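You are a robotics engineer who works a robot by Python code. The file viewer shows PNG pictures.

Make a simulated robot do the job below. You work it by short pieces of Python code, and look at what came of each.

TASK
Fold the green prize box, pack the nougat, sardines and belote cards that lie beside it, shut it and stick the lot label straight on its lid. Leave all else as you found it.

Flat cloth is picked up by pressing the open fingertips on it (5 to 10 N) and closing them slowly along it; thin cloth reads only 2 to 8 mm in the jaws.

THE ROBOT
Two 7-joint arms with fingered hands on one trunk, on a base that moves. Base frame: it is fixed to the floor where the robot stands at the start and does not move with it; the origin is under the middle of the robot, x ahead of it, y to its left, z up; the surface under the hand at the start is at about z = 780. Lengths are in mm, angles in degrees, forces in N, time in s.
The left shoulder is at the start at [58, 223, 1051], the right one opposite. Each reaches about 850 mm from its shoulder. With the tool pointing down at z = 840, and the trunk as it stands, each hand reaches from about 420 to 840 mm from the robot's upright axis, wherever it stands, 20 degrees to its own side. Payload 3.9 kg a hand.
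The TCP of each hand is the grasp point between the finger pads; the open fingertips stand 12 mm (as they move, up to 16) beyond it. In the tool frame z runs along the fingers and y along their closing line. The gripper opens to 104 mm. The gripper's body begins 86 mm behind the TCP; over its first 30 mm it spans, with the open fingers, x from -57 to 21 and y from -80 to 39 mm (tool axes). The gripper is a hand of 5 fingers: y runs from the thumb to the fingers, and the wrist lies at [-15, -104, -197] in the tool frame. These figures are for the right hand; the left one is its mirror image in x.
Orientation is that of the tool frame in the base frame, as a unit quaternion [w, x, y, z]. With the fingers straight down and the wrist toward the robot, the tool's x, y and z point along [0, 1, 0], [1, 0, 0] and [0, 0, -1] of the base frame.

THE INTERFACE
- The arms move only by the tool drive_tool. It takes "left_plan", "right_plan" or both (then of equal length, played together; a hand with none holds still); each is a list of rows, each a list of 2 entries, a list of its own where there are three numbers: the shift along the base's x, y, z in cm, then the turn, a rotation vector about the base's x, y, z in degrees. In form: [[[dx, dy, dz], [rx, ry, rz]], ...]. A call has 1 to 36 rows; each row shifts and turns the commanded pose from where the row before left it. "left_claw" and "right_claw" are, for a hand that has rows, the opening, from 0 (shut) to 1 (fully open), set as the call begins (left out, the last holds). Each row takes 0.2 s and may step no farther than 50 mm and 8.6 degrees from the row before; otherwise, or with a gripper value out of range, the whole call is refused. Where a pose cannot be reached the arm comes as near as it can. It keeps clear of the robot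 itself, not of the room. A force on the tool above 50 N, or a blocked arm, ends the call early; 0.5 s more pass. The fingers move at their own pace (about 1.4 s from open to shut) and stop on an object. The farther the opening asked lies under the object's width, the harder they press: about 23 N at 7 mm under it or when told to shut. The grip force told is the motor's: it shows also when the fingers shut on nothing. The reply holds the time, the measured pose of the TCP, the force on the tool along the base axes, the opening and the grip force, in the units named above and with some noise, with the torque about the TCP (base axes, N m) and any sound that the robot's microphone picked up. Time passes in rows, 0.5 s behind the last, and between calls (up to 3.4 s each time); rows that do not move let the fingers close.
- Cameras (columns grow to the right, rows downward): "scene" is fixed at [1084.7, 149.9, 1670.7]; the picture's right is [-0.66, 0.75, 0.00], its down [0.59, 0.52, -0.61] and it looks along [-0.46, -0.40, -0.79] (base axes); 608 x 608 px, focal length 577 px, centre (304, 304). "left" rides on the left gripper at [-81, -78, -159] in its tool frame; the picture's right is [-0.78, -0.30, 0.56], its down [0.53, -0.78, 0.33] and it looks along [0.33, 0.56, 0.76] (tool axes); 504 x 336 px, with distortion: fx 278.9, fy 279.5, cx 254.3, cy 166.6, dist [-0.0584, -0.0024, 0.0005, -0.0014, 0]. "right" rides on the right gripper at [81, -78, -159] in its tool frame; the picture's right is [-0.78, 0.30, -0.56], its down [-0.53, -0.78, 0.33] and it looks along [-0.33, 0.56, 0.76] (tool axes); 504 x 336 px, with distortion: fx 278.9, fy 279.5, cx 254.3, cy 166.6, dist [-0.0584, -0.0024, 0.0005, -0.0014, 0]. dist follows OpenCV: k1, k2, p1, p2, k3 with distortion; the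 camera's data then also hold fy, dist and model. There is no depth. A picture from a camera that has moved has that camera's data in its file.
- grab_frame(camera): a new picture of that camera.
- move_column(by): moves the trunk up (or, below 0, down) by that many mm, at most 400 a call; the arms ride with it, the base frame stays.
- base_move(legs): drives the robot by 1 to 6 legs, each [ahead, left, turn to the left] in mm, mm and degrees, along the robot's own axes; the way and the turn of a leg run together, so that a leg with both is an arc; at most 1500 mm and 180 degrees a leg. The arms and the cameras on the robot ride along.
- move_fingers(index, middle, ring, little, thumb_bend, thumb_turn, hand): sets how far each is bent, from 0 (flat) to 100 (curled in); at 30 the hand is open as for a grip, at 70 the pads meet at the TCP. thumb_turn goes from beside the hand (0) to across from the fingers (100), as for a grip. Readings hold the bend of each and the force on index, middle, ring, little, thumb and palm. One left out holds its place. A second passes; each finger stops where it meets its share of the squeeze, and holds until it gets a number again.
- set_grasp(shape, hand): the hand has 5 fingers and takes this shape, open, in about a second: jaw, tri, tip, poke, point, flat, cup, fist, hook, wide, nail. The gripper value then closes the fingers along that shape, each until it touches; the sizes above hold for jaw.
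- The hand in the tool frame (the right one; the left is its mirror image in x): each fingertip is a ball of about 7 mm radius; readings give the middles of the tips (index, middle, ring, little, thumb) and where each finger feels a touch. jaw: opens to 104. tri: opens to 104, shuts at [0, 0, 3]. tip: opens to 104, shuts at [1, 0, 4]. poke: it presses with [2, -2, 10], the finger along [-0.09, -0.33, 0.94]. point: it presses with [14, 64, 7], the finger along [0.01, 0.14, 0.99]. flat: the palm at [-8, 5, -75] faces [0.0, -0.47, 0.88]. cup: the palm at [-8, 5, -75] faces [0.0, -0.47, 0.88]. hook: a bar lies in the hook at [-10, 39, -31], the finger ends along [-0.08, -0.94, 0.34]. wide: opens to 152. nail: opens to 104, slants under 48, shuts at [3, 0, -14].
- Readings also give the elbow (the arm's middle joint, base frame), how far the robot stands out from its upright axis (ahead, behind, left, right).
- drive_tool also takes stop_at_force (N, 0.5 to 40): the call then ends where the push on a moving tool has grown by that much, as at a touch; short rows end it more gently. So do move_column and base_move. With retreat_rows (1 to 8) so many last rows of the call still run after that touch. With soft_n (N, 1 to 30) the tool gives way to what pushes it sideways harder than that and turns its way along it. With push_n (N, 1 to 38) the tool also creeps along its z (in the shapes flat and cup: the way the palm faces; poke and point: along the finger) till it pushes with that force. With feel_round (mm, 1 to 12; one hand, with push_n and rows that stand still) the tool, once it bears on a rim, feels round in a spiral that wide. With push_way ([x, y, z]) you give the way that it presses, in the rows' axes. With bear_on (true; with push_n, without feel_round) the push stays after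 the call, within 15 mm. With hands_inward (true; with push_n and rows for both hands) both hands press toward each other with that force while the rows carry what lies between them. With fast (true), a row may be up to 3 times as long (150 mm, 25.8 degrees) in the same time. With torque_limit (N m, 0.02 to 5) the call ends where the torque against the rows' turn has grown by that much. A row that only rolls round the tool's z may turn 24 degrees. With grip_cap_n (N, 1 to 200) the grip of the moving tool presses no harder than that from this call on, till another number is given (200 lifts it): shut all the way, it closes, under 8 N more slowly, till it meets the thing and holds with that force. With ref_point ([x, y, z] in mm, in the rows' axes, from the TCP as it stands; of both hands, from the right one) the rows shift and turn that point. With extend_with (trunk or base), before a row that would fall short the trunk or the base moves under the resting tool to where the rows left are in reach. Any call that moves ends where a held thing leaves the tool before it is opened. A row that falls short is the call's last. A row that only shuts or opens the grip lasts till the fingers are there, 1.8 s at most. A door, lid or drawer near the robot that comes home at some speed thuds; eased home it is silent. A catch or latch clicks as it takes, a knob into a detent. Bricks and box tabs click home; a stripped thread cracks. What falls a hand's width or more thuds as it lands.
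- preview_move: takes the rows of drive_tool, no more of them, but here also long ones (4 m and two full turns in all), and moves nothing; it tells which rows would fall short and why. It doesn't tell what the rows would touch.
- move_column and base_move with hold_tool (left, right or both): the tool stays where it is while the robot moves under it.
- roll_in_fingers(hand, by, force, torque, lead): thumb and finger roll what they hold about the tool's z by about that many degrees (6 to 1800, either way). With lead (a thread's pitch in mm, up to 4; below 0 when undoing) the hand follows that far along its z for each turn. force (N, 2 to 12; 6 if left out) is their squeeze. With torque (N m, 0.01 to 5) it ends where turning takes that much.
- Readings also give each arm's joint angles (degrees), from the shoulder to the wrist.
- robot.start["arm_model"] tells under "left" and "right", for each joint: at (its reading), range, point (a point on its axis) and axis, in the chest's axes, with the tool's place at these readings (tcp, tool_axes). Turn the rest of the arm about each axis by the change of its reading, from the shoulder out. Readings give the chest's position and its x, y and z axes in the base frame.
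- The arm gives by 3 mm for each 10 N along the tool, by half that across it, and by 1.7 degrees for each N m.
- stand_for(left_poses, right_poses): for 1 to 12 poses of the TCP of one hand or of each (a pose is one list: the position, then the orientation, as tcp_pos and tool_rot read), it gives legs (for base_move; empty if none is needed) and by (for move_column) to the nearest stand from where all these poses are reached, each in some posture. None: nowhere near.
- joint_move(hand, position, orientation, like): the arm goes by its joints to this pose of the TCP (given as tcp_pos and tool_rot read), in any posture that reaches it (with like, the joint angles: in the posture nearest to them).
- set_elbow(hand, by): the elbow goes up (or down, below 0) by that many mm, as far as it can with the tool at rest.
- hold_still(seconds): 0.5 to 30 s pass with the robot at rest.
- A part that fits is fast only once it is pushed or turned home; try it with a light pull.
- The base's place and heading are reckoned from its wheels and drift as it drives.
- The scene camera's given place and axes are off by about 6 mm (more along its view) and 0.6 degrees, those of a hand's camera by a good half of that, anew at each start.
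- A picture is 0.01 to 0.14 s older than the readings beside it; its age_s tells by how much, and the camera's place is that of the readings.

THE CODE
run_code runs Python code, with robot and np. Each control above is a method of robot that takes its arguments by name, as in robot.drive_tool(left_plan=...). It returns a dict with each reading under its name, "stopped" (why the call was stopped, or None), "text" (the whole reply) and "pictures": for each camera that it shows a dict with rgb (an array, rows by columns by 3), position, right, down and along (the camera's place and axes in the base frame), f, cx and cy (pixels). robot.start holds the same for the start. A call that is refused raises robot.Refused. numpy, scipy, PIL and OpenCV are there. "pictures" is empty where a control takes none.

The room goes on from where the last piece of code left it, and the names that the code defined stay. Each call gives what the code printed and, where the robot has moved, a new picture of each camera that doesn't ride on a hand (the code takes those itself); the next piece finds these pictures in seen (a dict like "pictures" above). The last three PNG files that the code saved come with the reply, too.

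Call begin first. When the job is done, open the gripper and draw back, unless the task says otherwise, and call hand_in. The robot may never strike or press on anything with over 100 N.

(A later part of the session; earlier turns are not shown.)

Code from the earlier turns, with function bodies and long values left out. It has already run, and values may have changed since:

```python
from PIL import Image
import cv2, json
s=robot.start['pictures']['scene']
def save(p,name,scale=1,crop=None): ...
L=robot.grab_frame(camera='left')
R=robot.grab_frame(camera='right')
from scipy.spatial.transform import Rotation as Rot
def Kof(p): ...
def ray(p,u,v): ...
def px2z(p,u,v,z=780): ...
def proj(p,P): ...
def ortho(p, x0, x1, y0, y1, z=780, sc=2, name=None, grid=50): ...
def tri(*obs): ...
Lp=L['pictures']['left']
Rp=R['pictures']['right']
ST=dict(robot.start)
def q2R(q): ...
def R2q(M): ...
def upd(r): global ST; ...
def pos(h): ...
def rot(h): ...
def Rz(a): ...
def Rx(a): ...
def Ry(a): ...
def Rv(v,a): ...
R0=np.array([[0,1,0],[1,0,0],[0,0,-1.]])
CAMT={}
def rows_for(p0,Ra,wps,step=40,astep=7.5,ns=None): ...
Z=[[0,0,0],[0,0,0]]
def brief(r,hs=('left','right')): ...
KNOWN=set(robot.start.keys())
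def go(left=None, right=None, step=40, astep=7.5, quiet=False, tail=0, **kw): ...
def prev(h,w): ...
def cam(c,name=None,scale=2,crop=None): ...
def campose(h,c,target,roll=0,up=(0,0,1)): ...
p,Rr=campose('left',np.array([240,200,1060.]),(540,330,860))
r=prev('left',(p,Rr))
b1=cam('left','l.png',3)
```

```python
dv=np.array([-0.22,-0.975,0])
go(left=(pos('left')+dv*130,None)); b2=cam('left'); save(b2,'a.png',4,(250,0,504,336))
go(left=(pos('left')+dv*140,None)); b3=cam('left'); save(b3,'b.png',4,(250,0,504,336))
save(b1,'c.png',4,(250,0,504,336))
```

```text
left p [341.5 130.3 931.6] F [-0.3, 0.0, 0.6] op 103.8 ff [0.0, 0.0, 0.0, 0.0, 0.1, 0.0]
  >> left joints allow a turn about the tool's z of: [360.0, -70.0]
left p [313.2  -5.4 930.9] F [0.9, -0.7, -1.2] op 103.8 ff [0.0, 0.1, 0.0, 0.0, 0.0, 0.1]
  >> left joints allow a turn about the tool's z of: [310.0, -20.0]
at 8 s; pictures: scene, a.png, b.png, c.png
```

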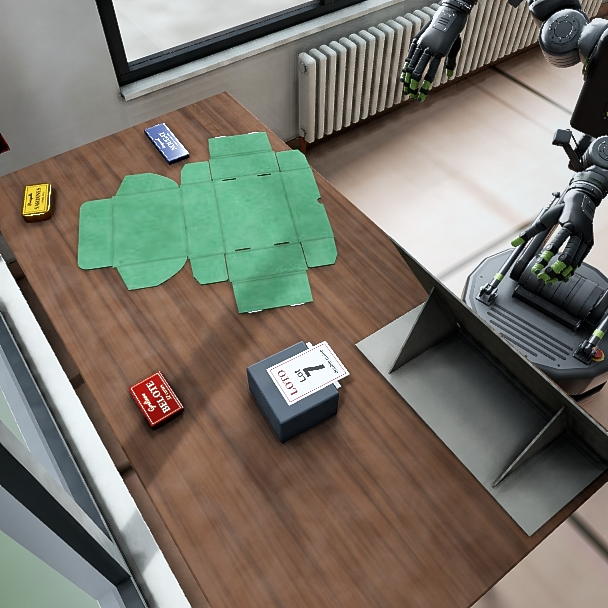

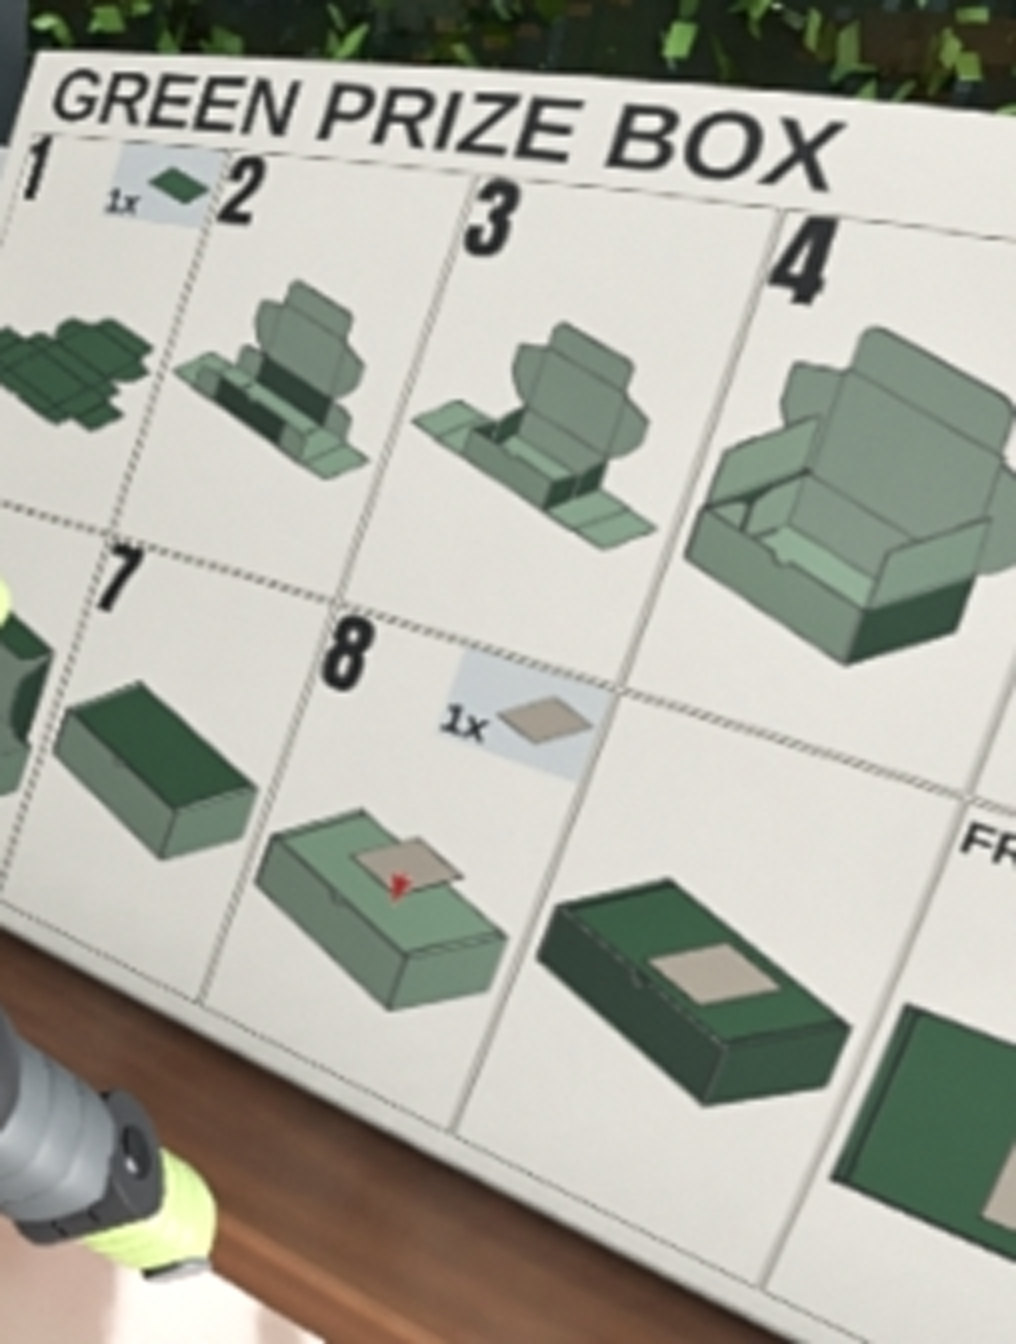

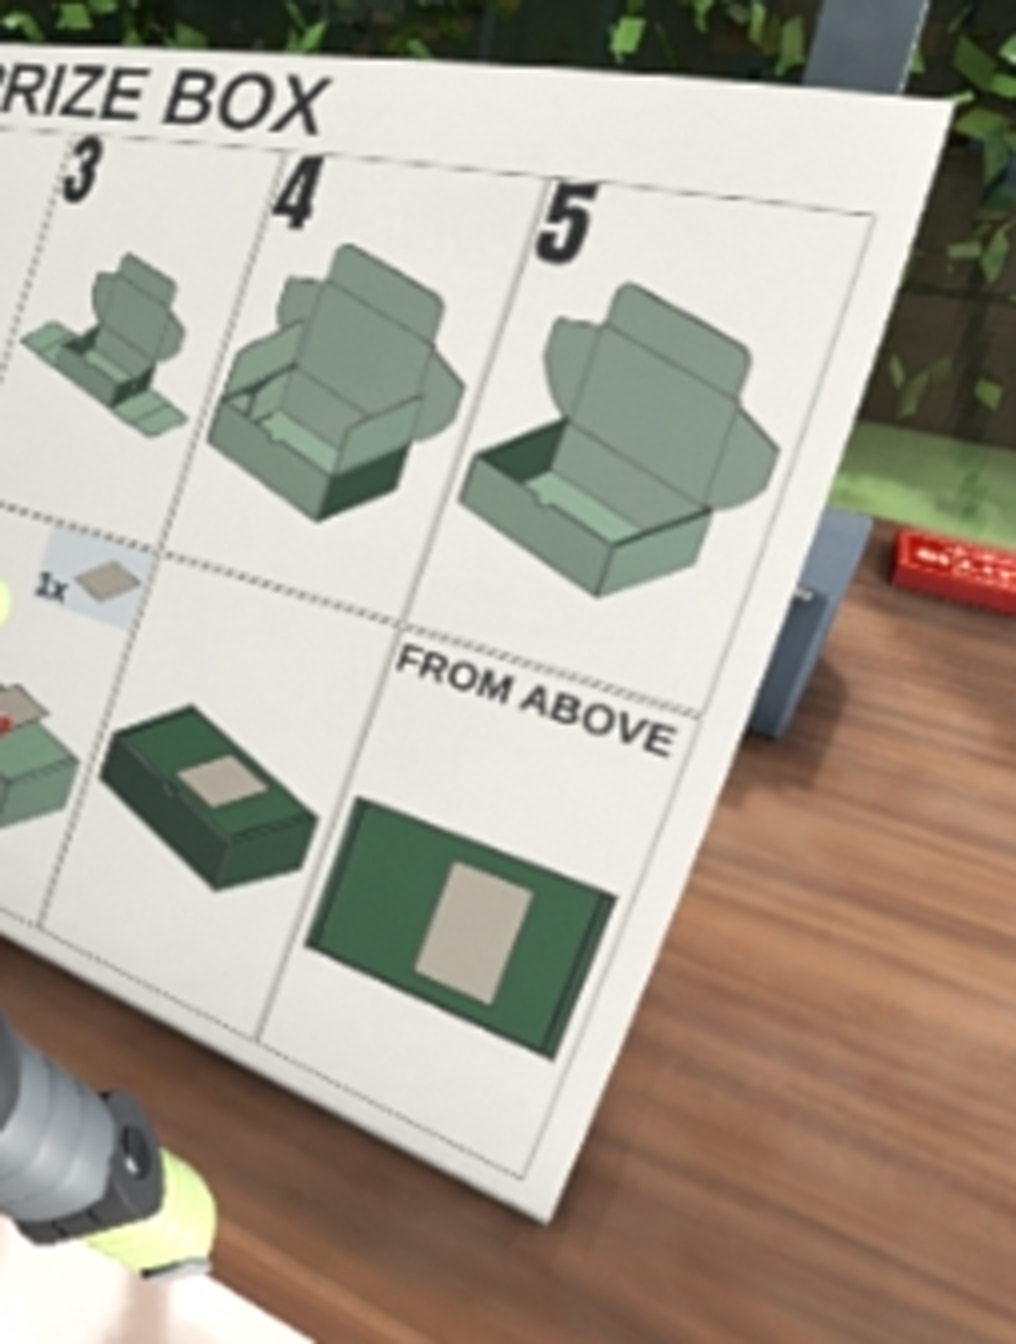

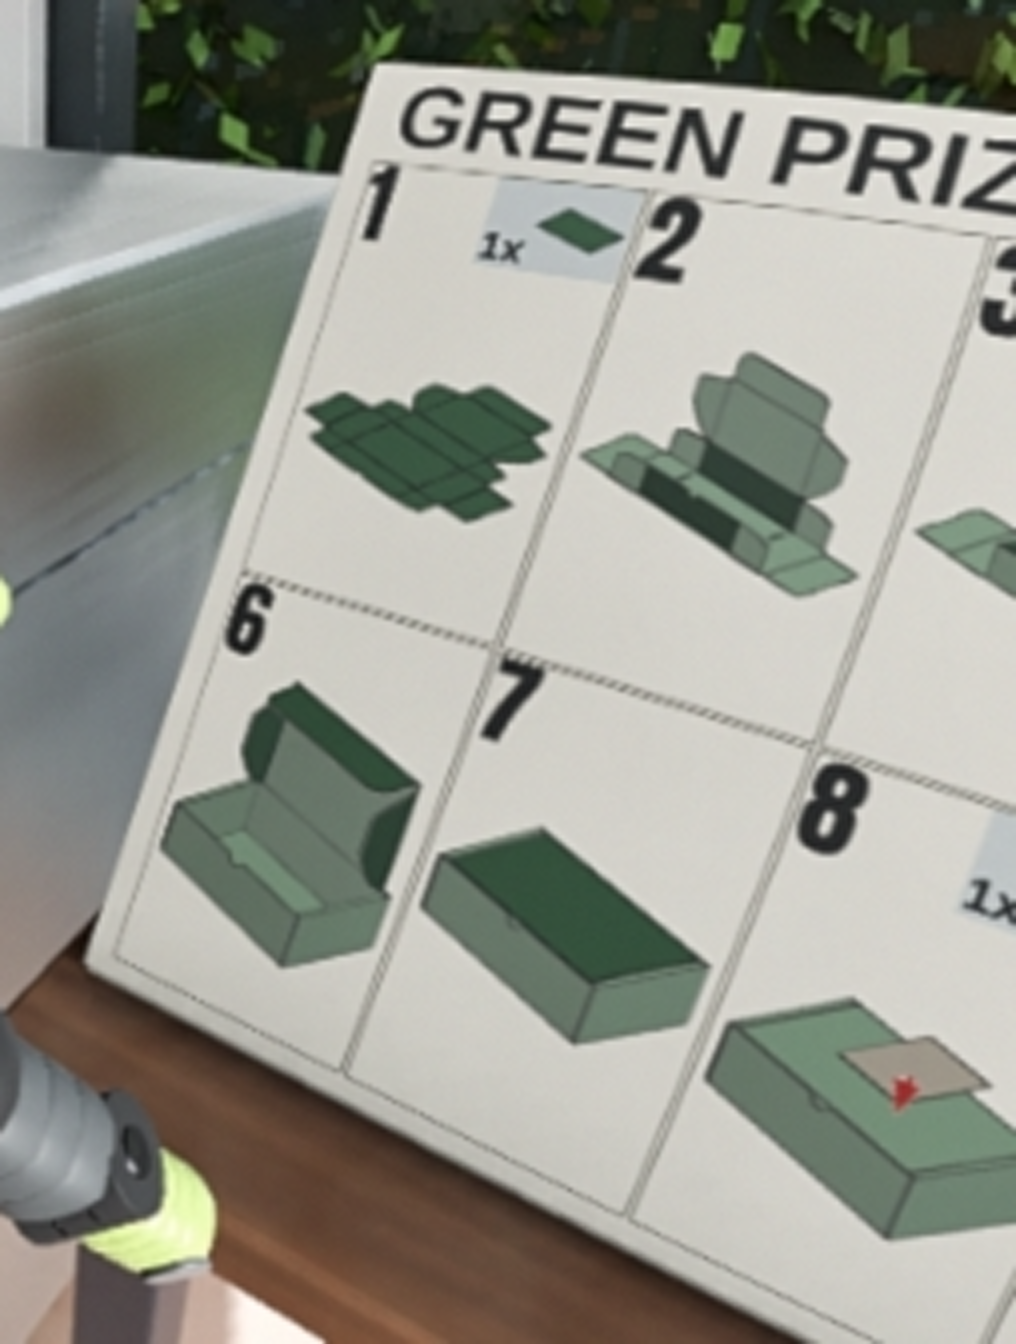

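```python
src=np.float32([[358,798],[616,897],[553,1058],[306,944]])/4+np.float32([250,0])
und=cv2.undistort(b3['rgb'],Kof(b3),np.array(b3['dist']))
su=cv2.undistortPoints(src.reshape(-1,1,2),Kof(b3),np.array(b3['dist']),P=Kof(b3)).reshape(-1,2)
Hm=cv2.getPerspectiveTransform(np.float32(su),np.float32([[100,100],[570,100],[570,426],[100,426]]))
Image.fromarray(cv2.warpPerspective(und,Hm,(670,526),flags=cv2.INTER_CUBIC)).save('a.png')
go(left=[(np.array([250,0,1080.]),None),(np.array([200,150,1080.]),R0)])
for k in ('left_elbow','right_elbow','stands out','left_joint angles','chest position'): print(k,ST[k])
# radiator and wall
for uv in [(302,155),(303,143)]: print(px2z(s,*uv,z=0),px2z(s,*uv,z=120))
cam('right','r.png'); cam('left','l.png')
```

```text
left p [ 198.7  149.7 1081.1] F [0.6, 0.0, -0.2] op 103.8 ff [0.0, 0.0, 0.0, 0.0, 0.1, 0.0]
  >> left joints allow a turn about the tool's z of: [160.0, -130.0]
left_elbow [30.7, 436.1, 1159.2]
right_elbow [-313.5, -473.1, 1216.0]
stands out [525.0, 426.0, 507.0, 552.0]
left_joint angles [124.7, 43.9, -72.4, 115.1, 86.0, -101.4, 69.5]
chest position [-230.5, -0.8, 1052.7]
[ -530.8 -1282.3     0. ] [ -414.8 -1179.4   120. ]
[ -600.5 -1337.5     0. ] [ -479.5 -1230.7   120. ]
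at 12 s; pictures: scene, a.png, r.png, l.png
```

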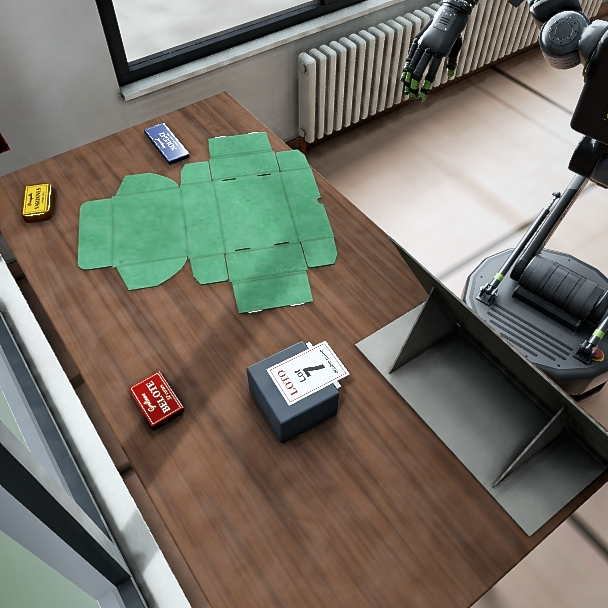

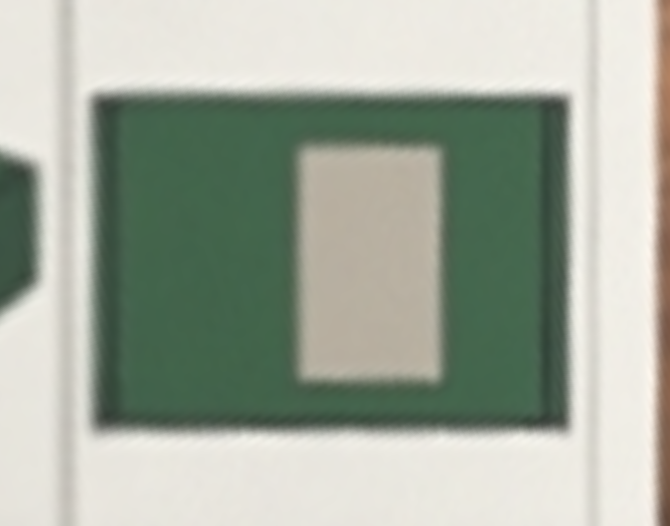

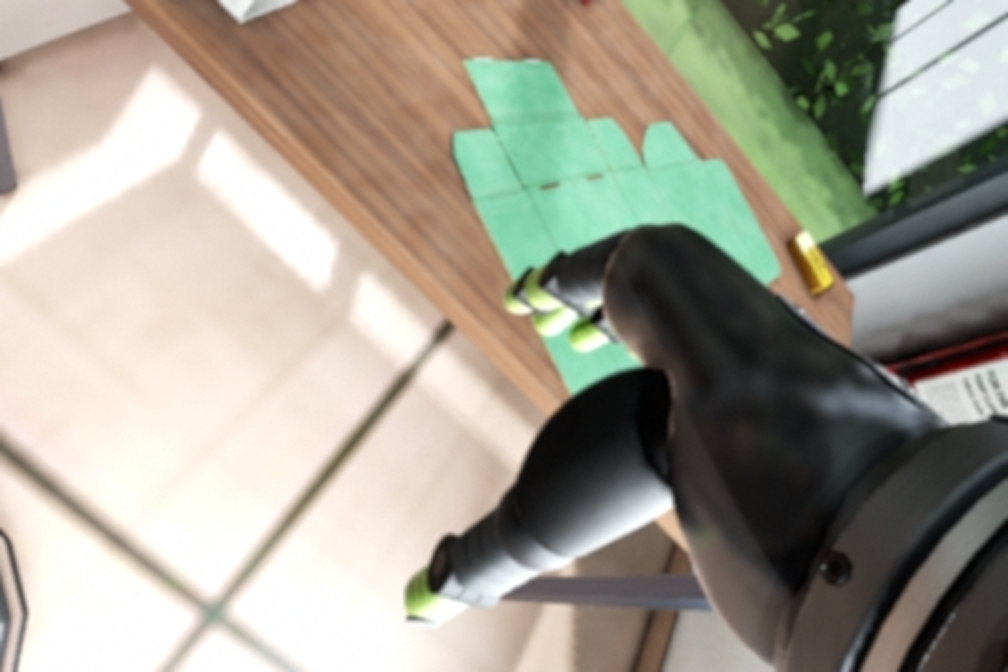

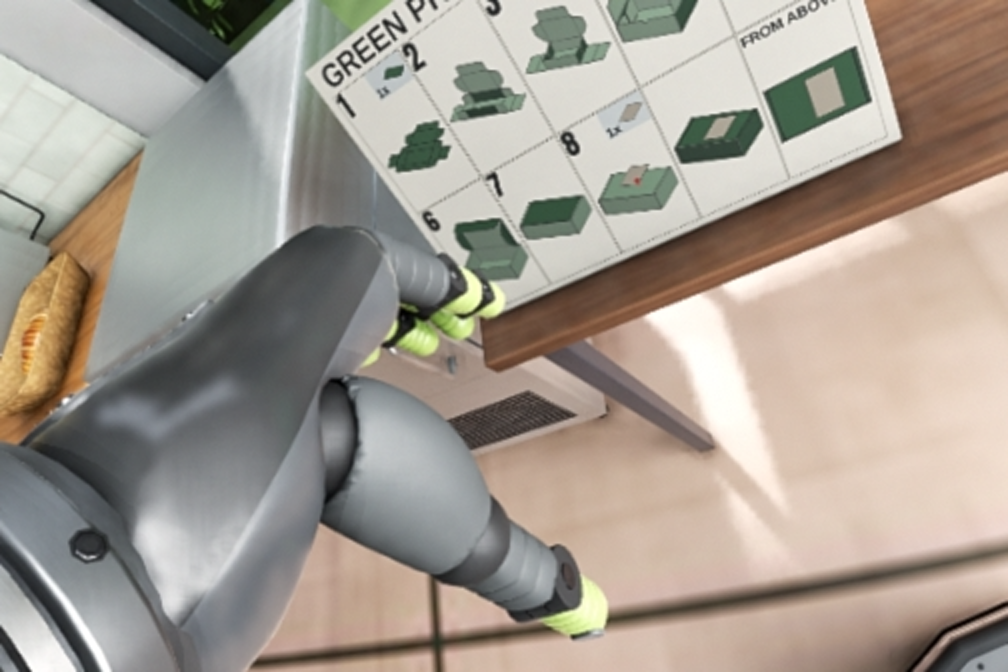

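```python
rp=cam('right')
TH=-13.3
TU=Rz(TH)[:,0]; TV=Rz(TH)[:,1]
def toT(P): return Rz(TH).T@np.array(P,float)
def fromT(u,v,z): return Rz(TH)@np.array([u,v,z],float)
for uv in [(318,335),(335,285)]: print('floor/wall',toT(px2z(rp,*uv,z=0)))
for uv in [(70,8),(220,155),(330,255)]: print('table edge',toT(px2z(rp,*uv,z=780)))
for uv in [(226,92),(400,262),(300,167),(0,177),(210,607),(30,280)]: print('scene table',toT(px2z(s,*uv)))
print('radiator',toT(px2z(s,307,146,z=120)),toT(px2z(s,500,55,z=120)))
print('ice',toT(tri((b1,221,85),(cam('left'),146,6))[0]))
```

```text
floor/wall [  536.5 -1377.1     0. ]
floor/wall [  827.  -1376.4     0. ]
table edge [339.9   4.1 780. ]
table edge [ 344.1 -318.8  780. ]
table edge [ 360.2 -607.   780. ]
scene table [ 370.6 -888.5  780. ]
scene table [ 395.5 -141.9  780. ]
scene table [ 388.7 -511.4  780. ]
scene table [ 986.1 -891.   780. ]
scene table [1036.1  191.1  780. ]
scene table [1037.  -537.8  780. ]
radiator [ -185.5 -1280.9   120. ] [-1425.  -1317.4   120. ]
ice [ -51.2   12.7 1220. ]
at 12 s; pictures: none, as the robot has not moved
```

```python
def base_to(x,y,hd,**kw):
    cx,cy,ch=ST['robot x, y, heading']
    d=Rz(ch).T@np.array([x-cx,y-cy,0]); legs=[]
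    if np.linalg.norm(d)>3: legs.append([float(d[0]),float(d[1]),0])
    if abs(hd-ch)>0.5: legs.append([0,0,float(hd-ch)])
    r=upd(robot.base_move(legs=legs,**kw)); brief(r); print(ST['robot x, y, heading']); return r
t=fromT(20,-450,0)
base_to(t[0],t[1],TH)
RT=Rz(TH)@R0
go(left=(fromT(480,-250,1000),RT),right=(fromT(480,-650,1000),RT))
for k in ('left_elbow','right_elbow','stands out','left_joint angles','right_joint angles','chest position'): print(k,ST[k])
rp=cam('right','r.png'); lp=cam('left','l.png')
```

```text
left p [ 383.9 -399.1 1080.9] F [0.6, 0.7, 0.6] op 103.8 ff [0.1, 0.0, 0.0, 0.0, 0.0, 0.0]
right p [ 146.2 -875.9 1005.7] F [0.1, -0.2, 0.5] op 103.7 ff [0.1, 0.0, 0.0, 0.0, 0.0, 0.1]
[-83.7, -441.6, -13.4]
left p [ 410.8 -353.  1002. ] F [-0.4, -0.1, 0.0] op 103.8 ff [0.0, 0.0, 0.0, 0.0, 0.1, 0.0]
right p [ 316.1 -743.7  999.1] F [0.4, 0.4, -0.2] op 103.7 ff [0.1, 0.0, 0.1, 0.0, 0.0, 0.0]
  >> left joints allow a turn about the tool's z of: [210.0, -140.0]
  >> right joints allow a turn about the tool's z of: [70.0, -160.0]
left_elbow [271.6, -29.2, 1103.8]
right_elbow [-33.5, -895.7, 1281.8]
stands out [540.0, 425.0, 550.0, 507.0]
left_joint angles [114.9, 55.6, -75.8, 123.1, 77.5, -92.9, 65.8]
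right_joint angles [-9.0, 138.9, 34.8, 123.6, 96.7, -51.3, 67.6]
chest position [-65.5, -445.0, 1052.4]
at 17 s; pictures: scene, r.png, l.png
```

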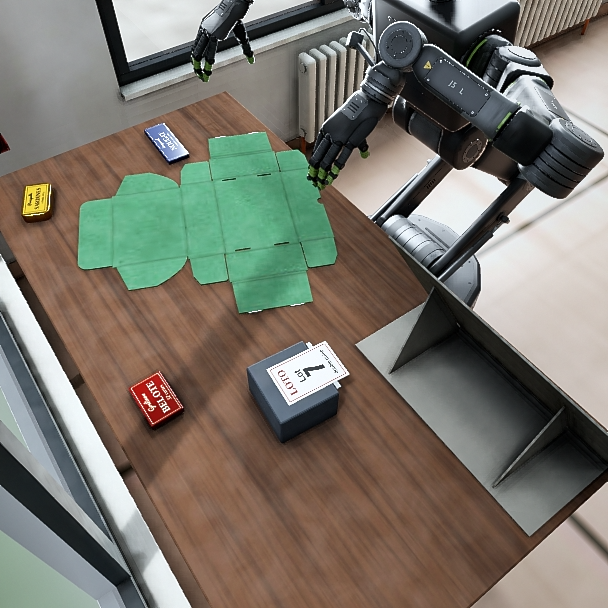

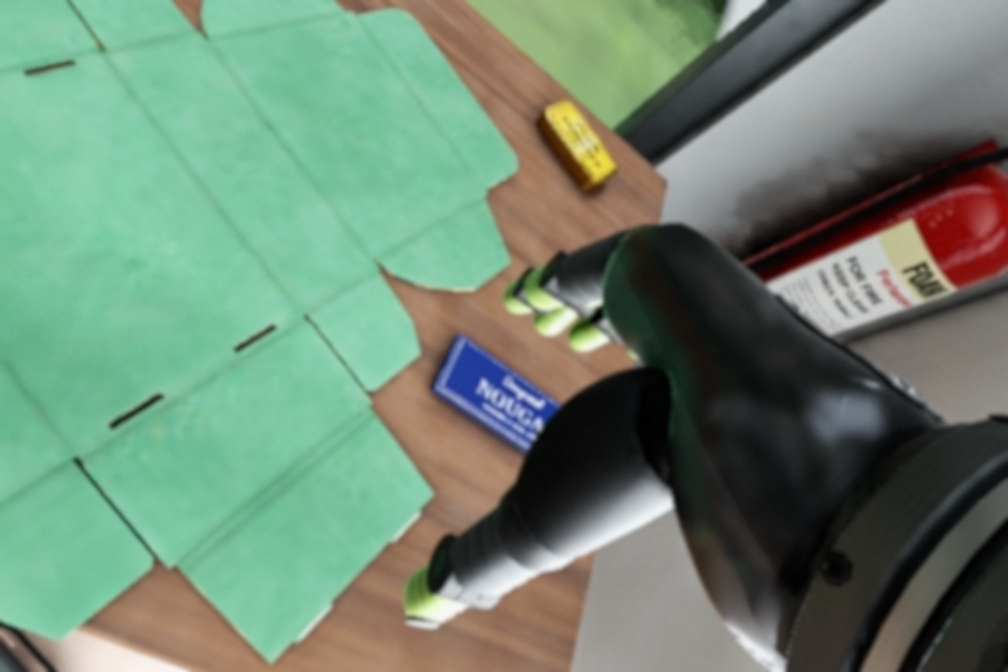

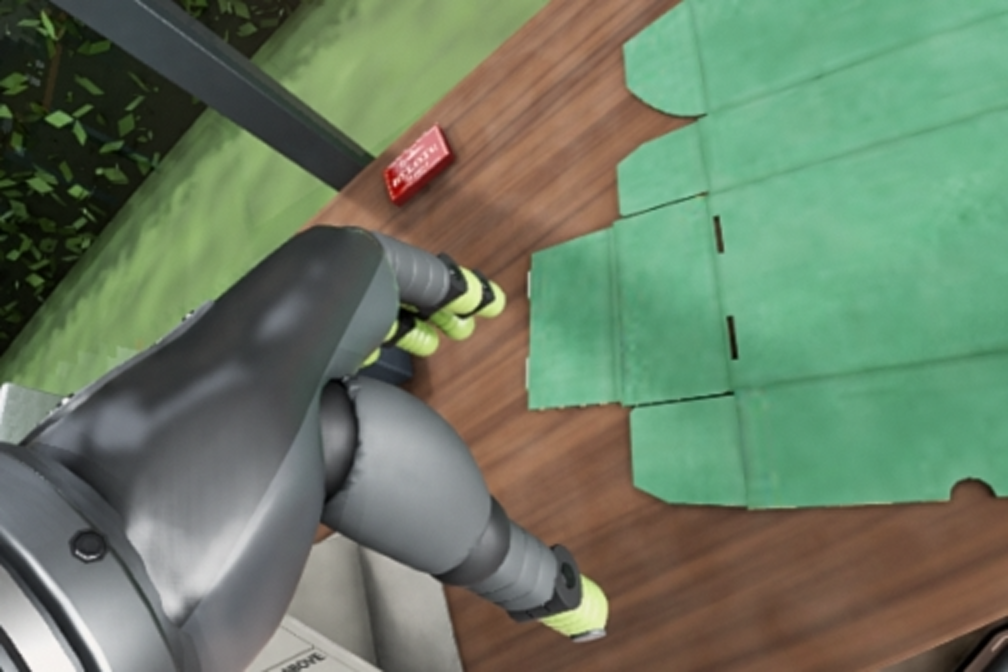

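```python
RW=Rz(TH)   # all helpers from now on work in table axes
def pos(h): return RW.T@np.array(ST[h+'_tcp_pos'],float)
def rot(h): return RW.T@q2R(ST[h+'_tool_rot'])
def force(h): return RW.T@np.array(ST[h+'_wrist_force'],float)
def tips(h): return pos(h)+np.array(ST[h+'_fingertips'])@rot(h).T
def elbow(h): return RW.T@np.array(ST[h+'_elbow'],float)
def picT(p):
    q=dict(p)
    for k in ('position','right','down','along'): q[k]=RW.T@np.array(p[k],float)
    return q
def cam(c,name=None,scale=2,crop=None):
    p=picT(robot.grab_frame(camera=c)['pictures'][c])
    if name: save(p,name,scale,crop)
    return p
def rows_for(p0,Ra,wps,step=40,astep=7.5,ns=None):
    rows=[]; counts=[]
    for i,(p1,Rb) in enumerate(wps):
        p1=np.array(p1,float) if p1 is not None else p0
        Rb=Ra if Rb is None else Rb
        d=p1-p0; rv=np.degrees(Rot.from_matrix(Rb@Ra.T).as_rotvec())
        n=max(1,int(np.ceil(max(np.linalg.norm(d)/step,np.linalg.norm(rv)/astep)-1e-6)))
        if ns is not None: n=ns[i]
        counts.append(n)
        rows+=[[(RW@d/n/10).tolist(),(RW@rv/n).tolist()] for _ in range(n)]
        p0,Ra=p1,Rb
    return rows,counts
def brief(r,hs=('left','right')):
    for h in hs:
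        print(h,'p',pos(h),'F',force(h),'op',ST[h+'_opening'],'ff',ST[h+'_finger forces'],'elb',np.round(elbow(h)))
    if r.get('stopped'): print('STOPPED:',r['stopped'])
    for l in r['text'].split('\n'):
        k=l.split(':')[0]
        if k not in KNOWN and l.strip() and 'joints allow' not in l: print('  >>',l)
def base_to(u,v,hd=0,**kw):
    x,y,_=RW@np.array([u,v,0.]); hd=hd+TH
    cx,cy,ch=ST['robot x, y, heading']
    d=Rz(ch).T@np.array([x-cx,y-cy,0]); legs=[]
    if np.linalg.norm(d)>3: legs.append([float(d[0]),float(d[1]),0])
    if abs(hd-ch)>0.5: legs.append([0,0,float(hd-ch)])
    r=upd(robot.base_move(legs=legs,**kw)); brief(r); print(basepos()); return r
def basepos():
    cx,cy,ch=ST['robot x, y, heading']; return (RW.T@np.array([cx,cy,0]))[:2],round(ch-TH,1)
A=np.array
S0T=picT(s); lp0=picT(lp) if abs(lp['position'][0]-pos('left')[0])>0 else lp; rp0=picT(rp)
lp0=cam('left'); rp0=cam('right')
ortho(S0T,300,1050,-900,0,sc=1.4,name='o.png')
ortho(lp0,300,1050,-900,0,sc=1.4,name='o2.png')
ortho(rp0,300,1050,-900,0,sc=1.4,name='o3.png')
```

```text
at 17 s; pictures: o.png, o2.png, o3.png
```

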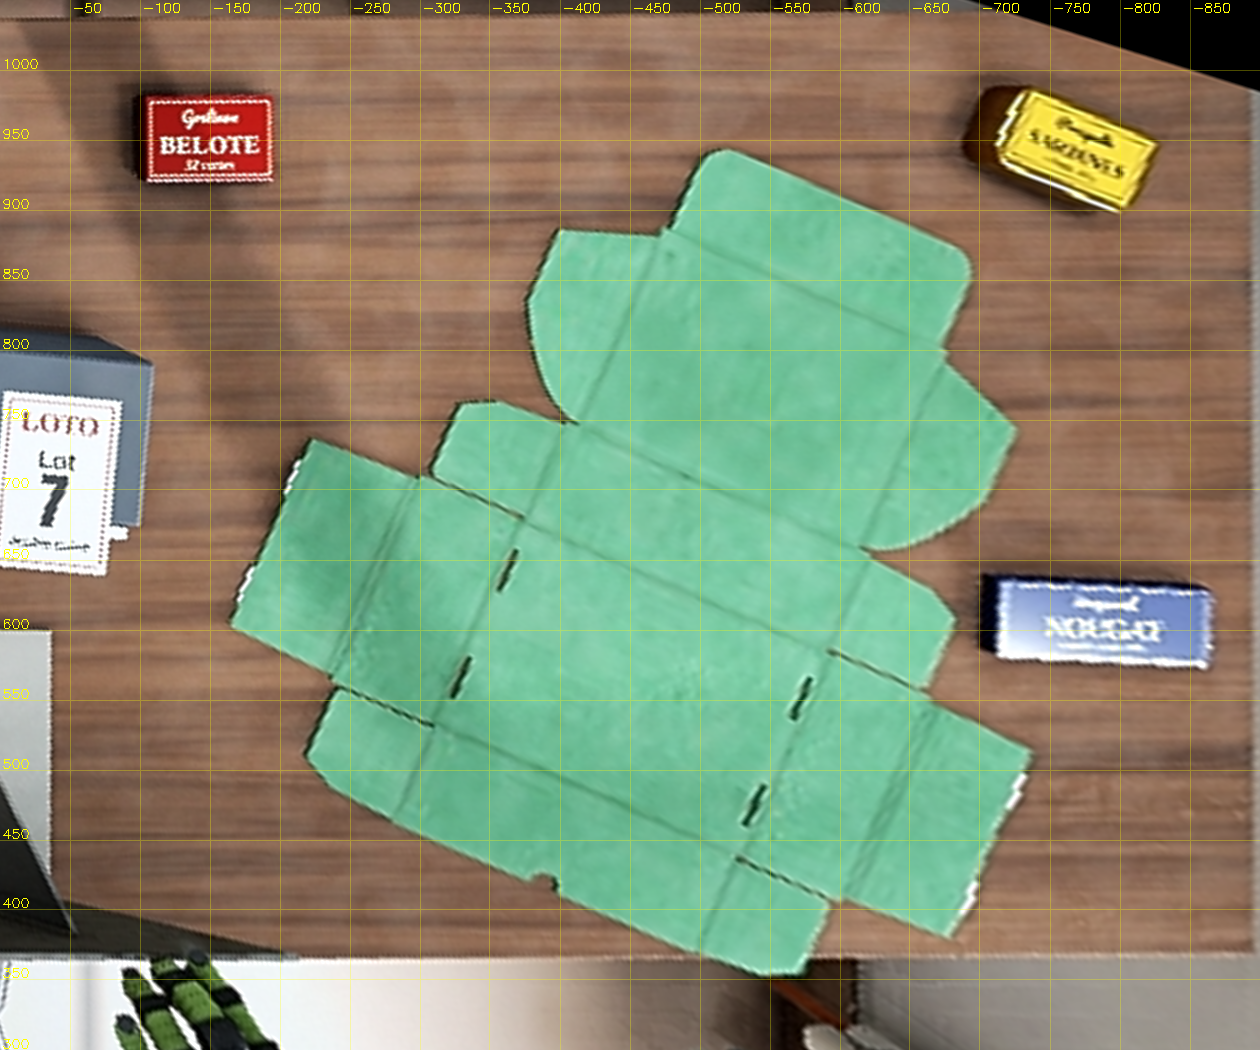

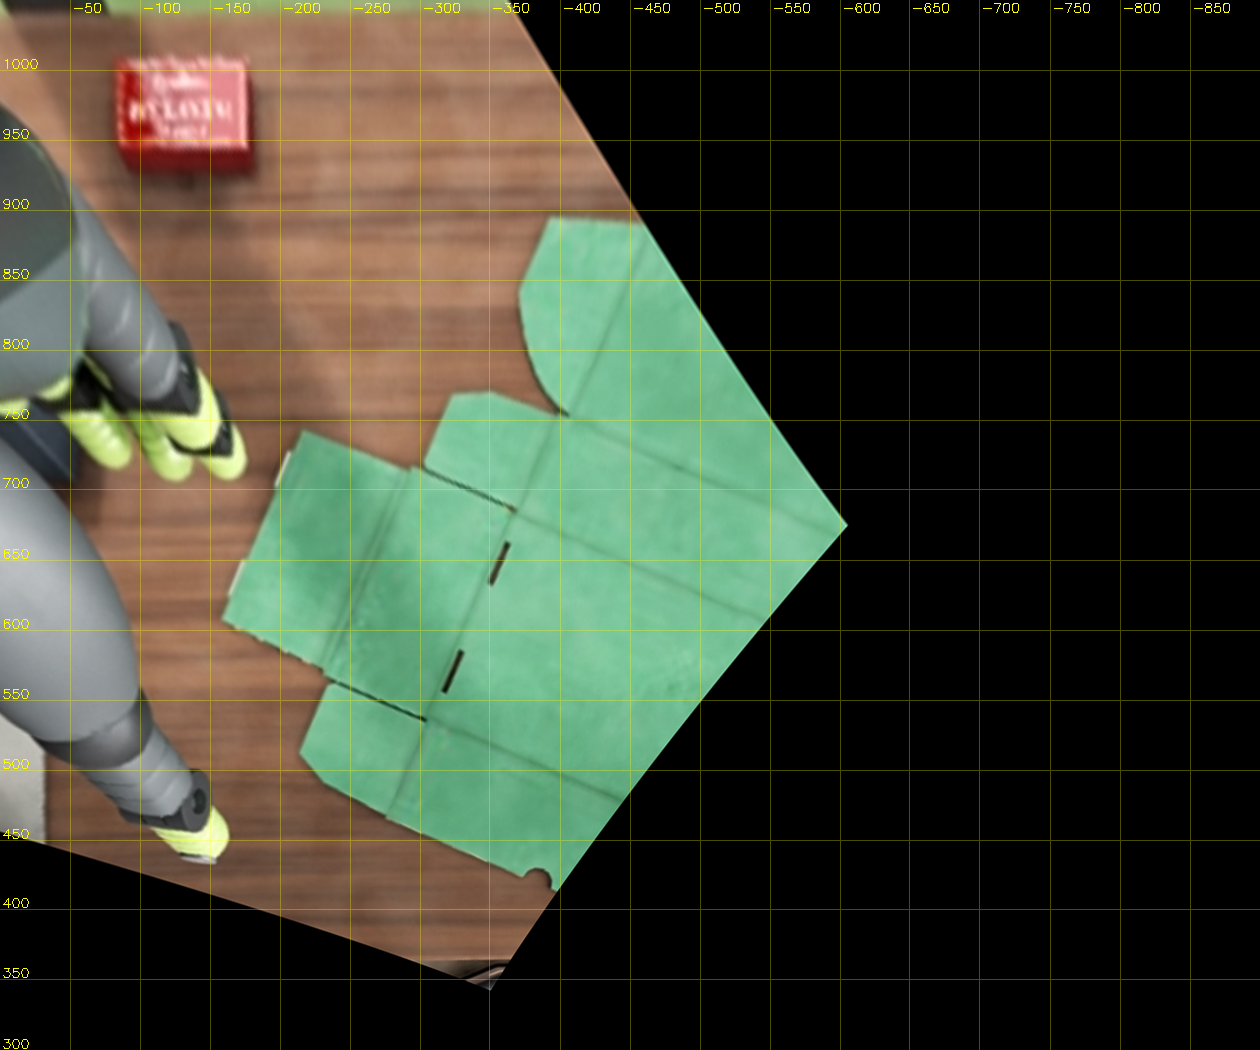

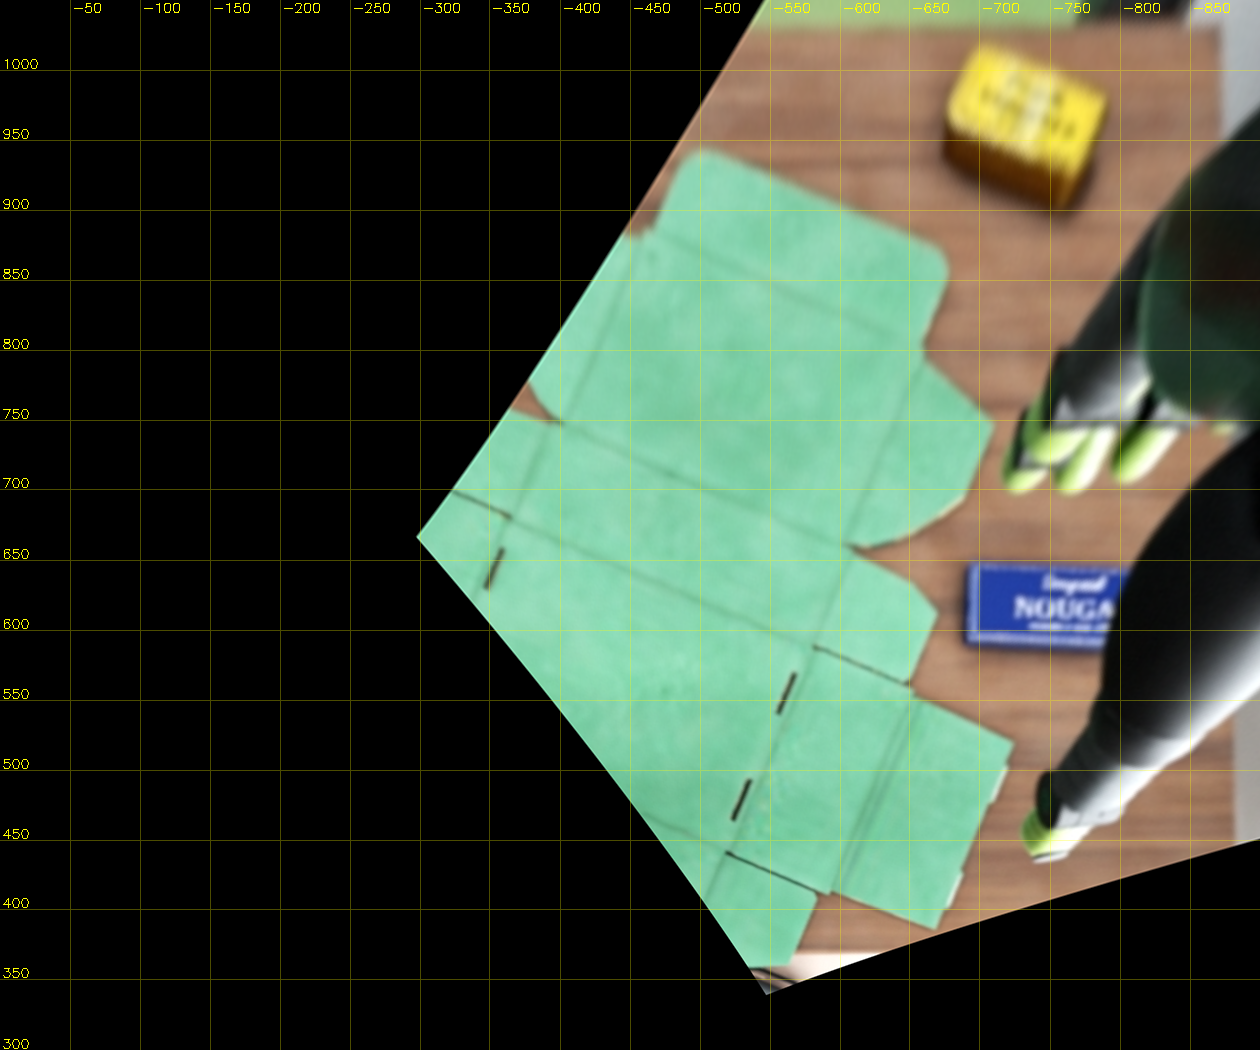

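```python
def inframe(p,c,ang):
    q=dict(p); M=Rz(ang)
    q['position']=M.T@(A(p['position'])-A([c[0],c[1],0]))
    for k in ('right','down','along'): q[k]=M.T@A(p[k])
    return q
ortho(inframe(S0T,(558.5,-450.3),-23.7),-180,410,-300,300,z=782,sc=2,name='o.png',grid=20)
ortho(inframe(lp0,(562,-445),-23.7),-180,330,-50,300,z=782,sc=2.5,name='o2.png',grid=20)
None
```

```text
at 17 s; pictures: o.png, o2.png
```

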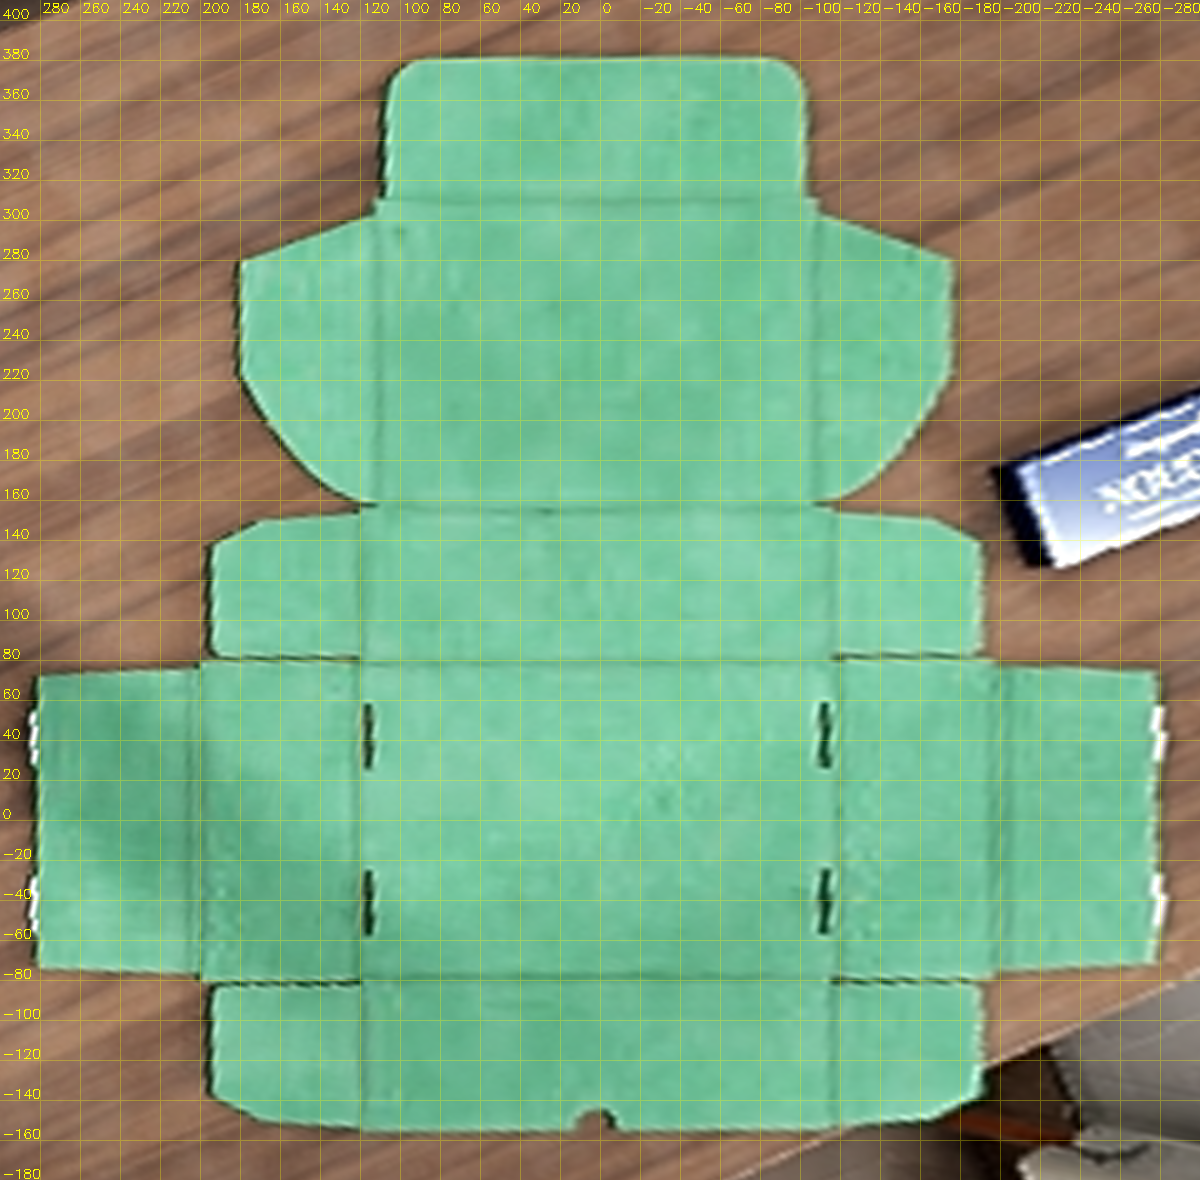

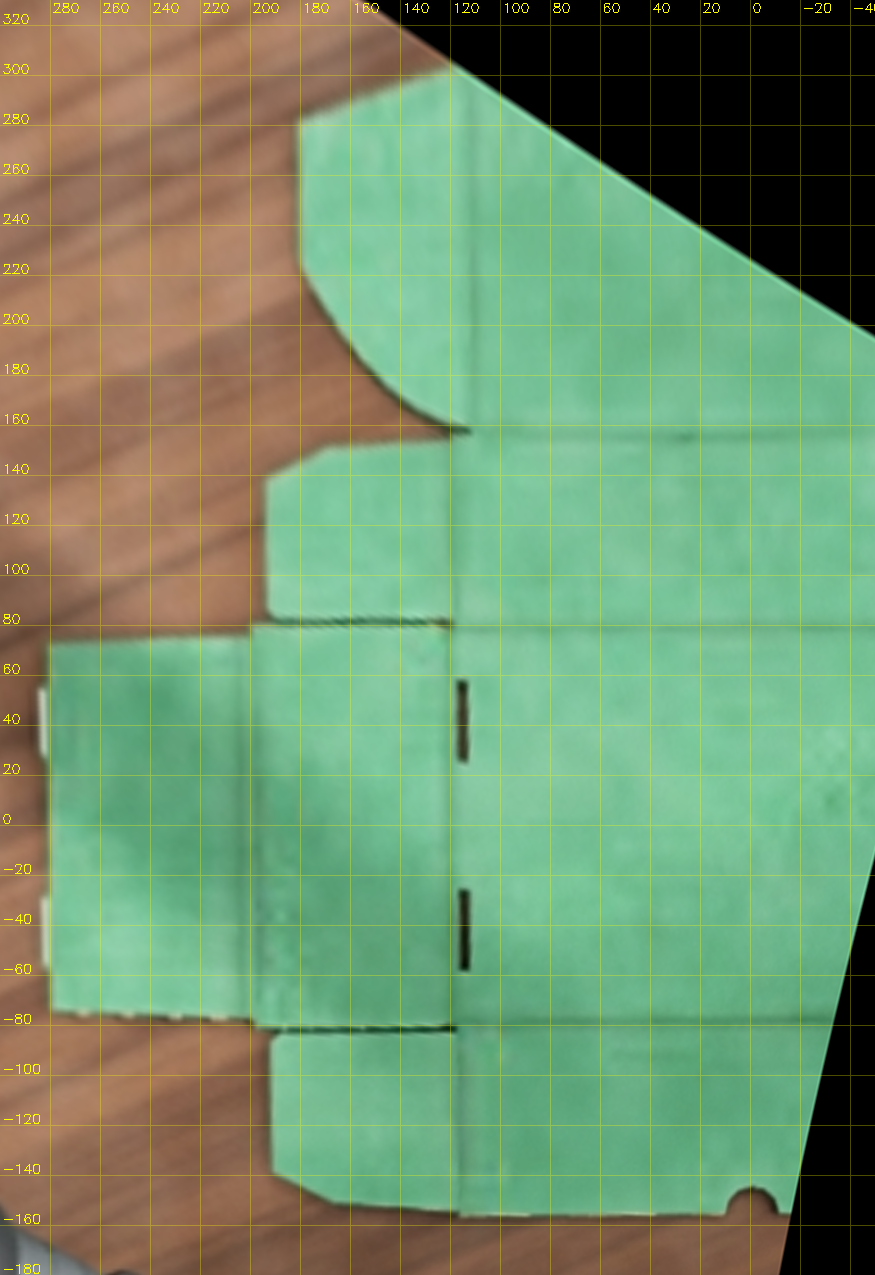

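```python
def shape(h,sh):
    r=upd(robot.set_grasp(shape=sh,hand=h)); return r
def fing(h,**kw):
    r=upd(robot.move_fingers(hand=h,**kw)); return r
def claw(h,v,n=3,**kw):
    return upd(robot.drive_tool(**{h+'_plan':[Z]*n,h+'_claw':v},**kw))
# look at the right hand from the left camera and the scene camera
go(right=(A([560,-470,960.]),R0),left=(A([520,-250,1000.]),R0))
ims=[]
def snap():
    a=cam('scene')['rgb']; b=cam('right')['rgb']; c=cam('left')['rgb']
    uv=proj(S0T,pos('right')+A([0,0,50]))[0].astype(int)
    a=cv2.resize(a[max(0,uv[1]-84):max(0,uv[1]-84)+168,uv[0]-84:uv[0]+84],(336,336),interpolation=cv2.INTER_CUBIC)
    ims.append(np.hstack([a,b,c]))
for sh in ['point','poke','flat','nail']:
    shape('right',sh)
    if sh=='nail': claw('right',0.35,6)
    print(sh,ST['right_bend'],ST['right_fingertips'],ST['right_opening']); snap()
Image.fromarray(np.vstack(ims)).save('a.png')
```

```text
left p [ 513.3 -250.4  996.8] F [-0.5  0.5 -0.8] op 103.8 ff [0.0, 0.0, 0.0, 0.1, 0.0, 0.1] elb [ 286.   22. 1101.]
right p [ 534.7 -530.6  974.9] F [ 0.4 -0.   0.2] op 103.7 ff [0.0, 0.1, 0.0, 0.0, 0.0, 0.0] elb [ 342. -835. 1149.]
  >> right hand out of reach, approached as far as the arm can: row 5 (row 5: joint 2 at its end (1 is at the shoulder); short by 35.0 mm and 0.0 degrees)
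  off target left [-6.7 -0.4 -3.2] 0.5
  off target right [-25.3 -60.6  14.9] 0.1
point [25.0, 99.0, 98.0, 97.0, 100.0, 61.0] [[14.2, 66.9, -1.4], [-10.2, -6.7, -55.1], [-25.9, -10.3, -59.4], [-38.4, -10.9, -62.8], [18.1, 32.7, -28.1]] 0.3
poke [69.0, 92.0, 93.0, 93.0, 100.0, 96.0] [[1.9, 4.1, 3.5], [-8.8, -3.0, -45.3], [-24.9, -6.5, -52.7], [-38.6, -7.6, -57.3], [10.4, 0.2, -39.3]] 0.3
flat [0.0, 4.0, 5.0, 16.0, 34.0, 15.0] [[12.3, 95.4, -21.9], [-11.8, 99.8, -13.3], [-31.8, 93.1, -18.9], [-54.1, 67.0, -27.9], [44.6, 55.4, -47.1]] 0.3
nail [67.0, 93.0, 95.0, 96.0, 46.0, 100.0] [[1.7, 24.7, -13.9], [-9.1, -3.3, -46.4], [-25.8, -7.1, -55.6], [-36.7, -7.3, -60.7], [1.8, -25.9, -15.0]] 36.4
at 27 s; pictures: scene, a.png
```

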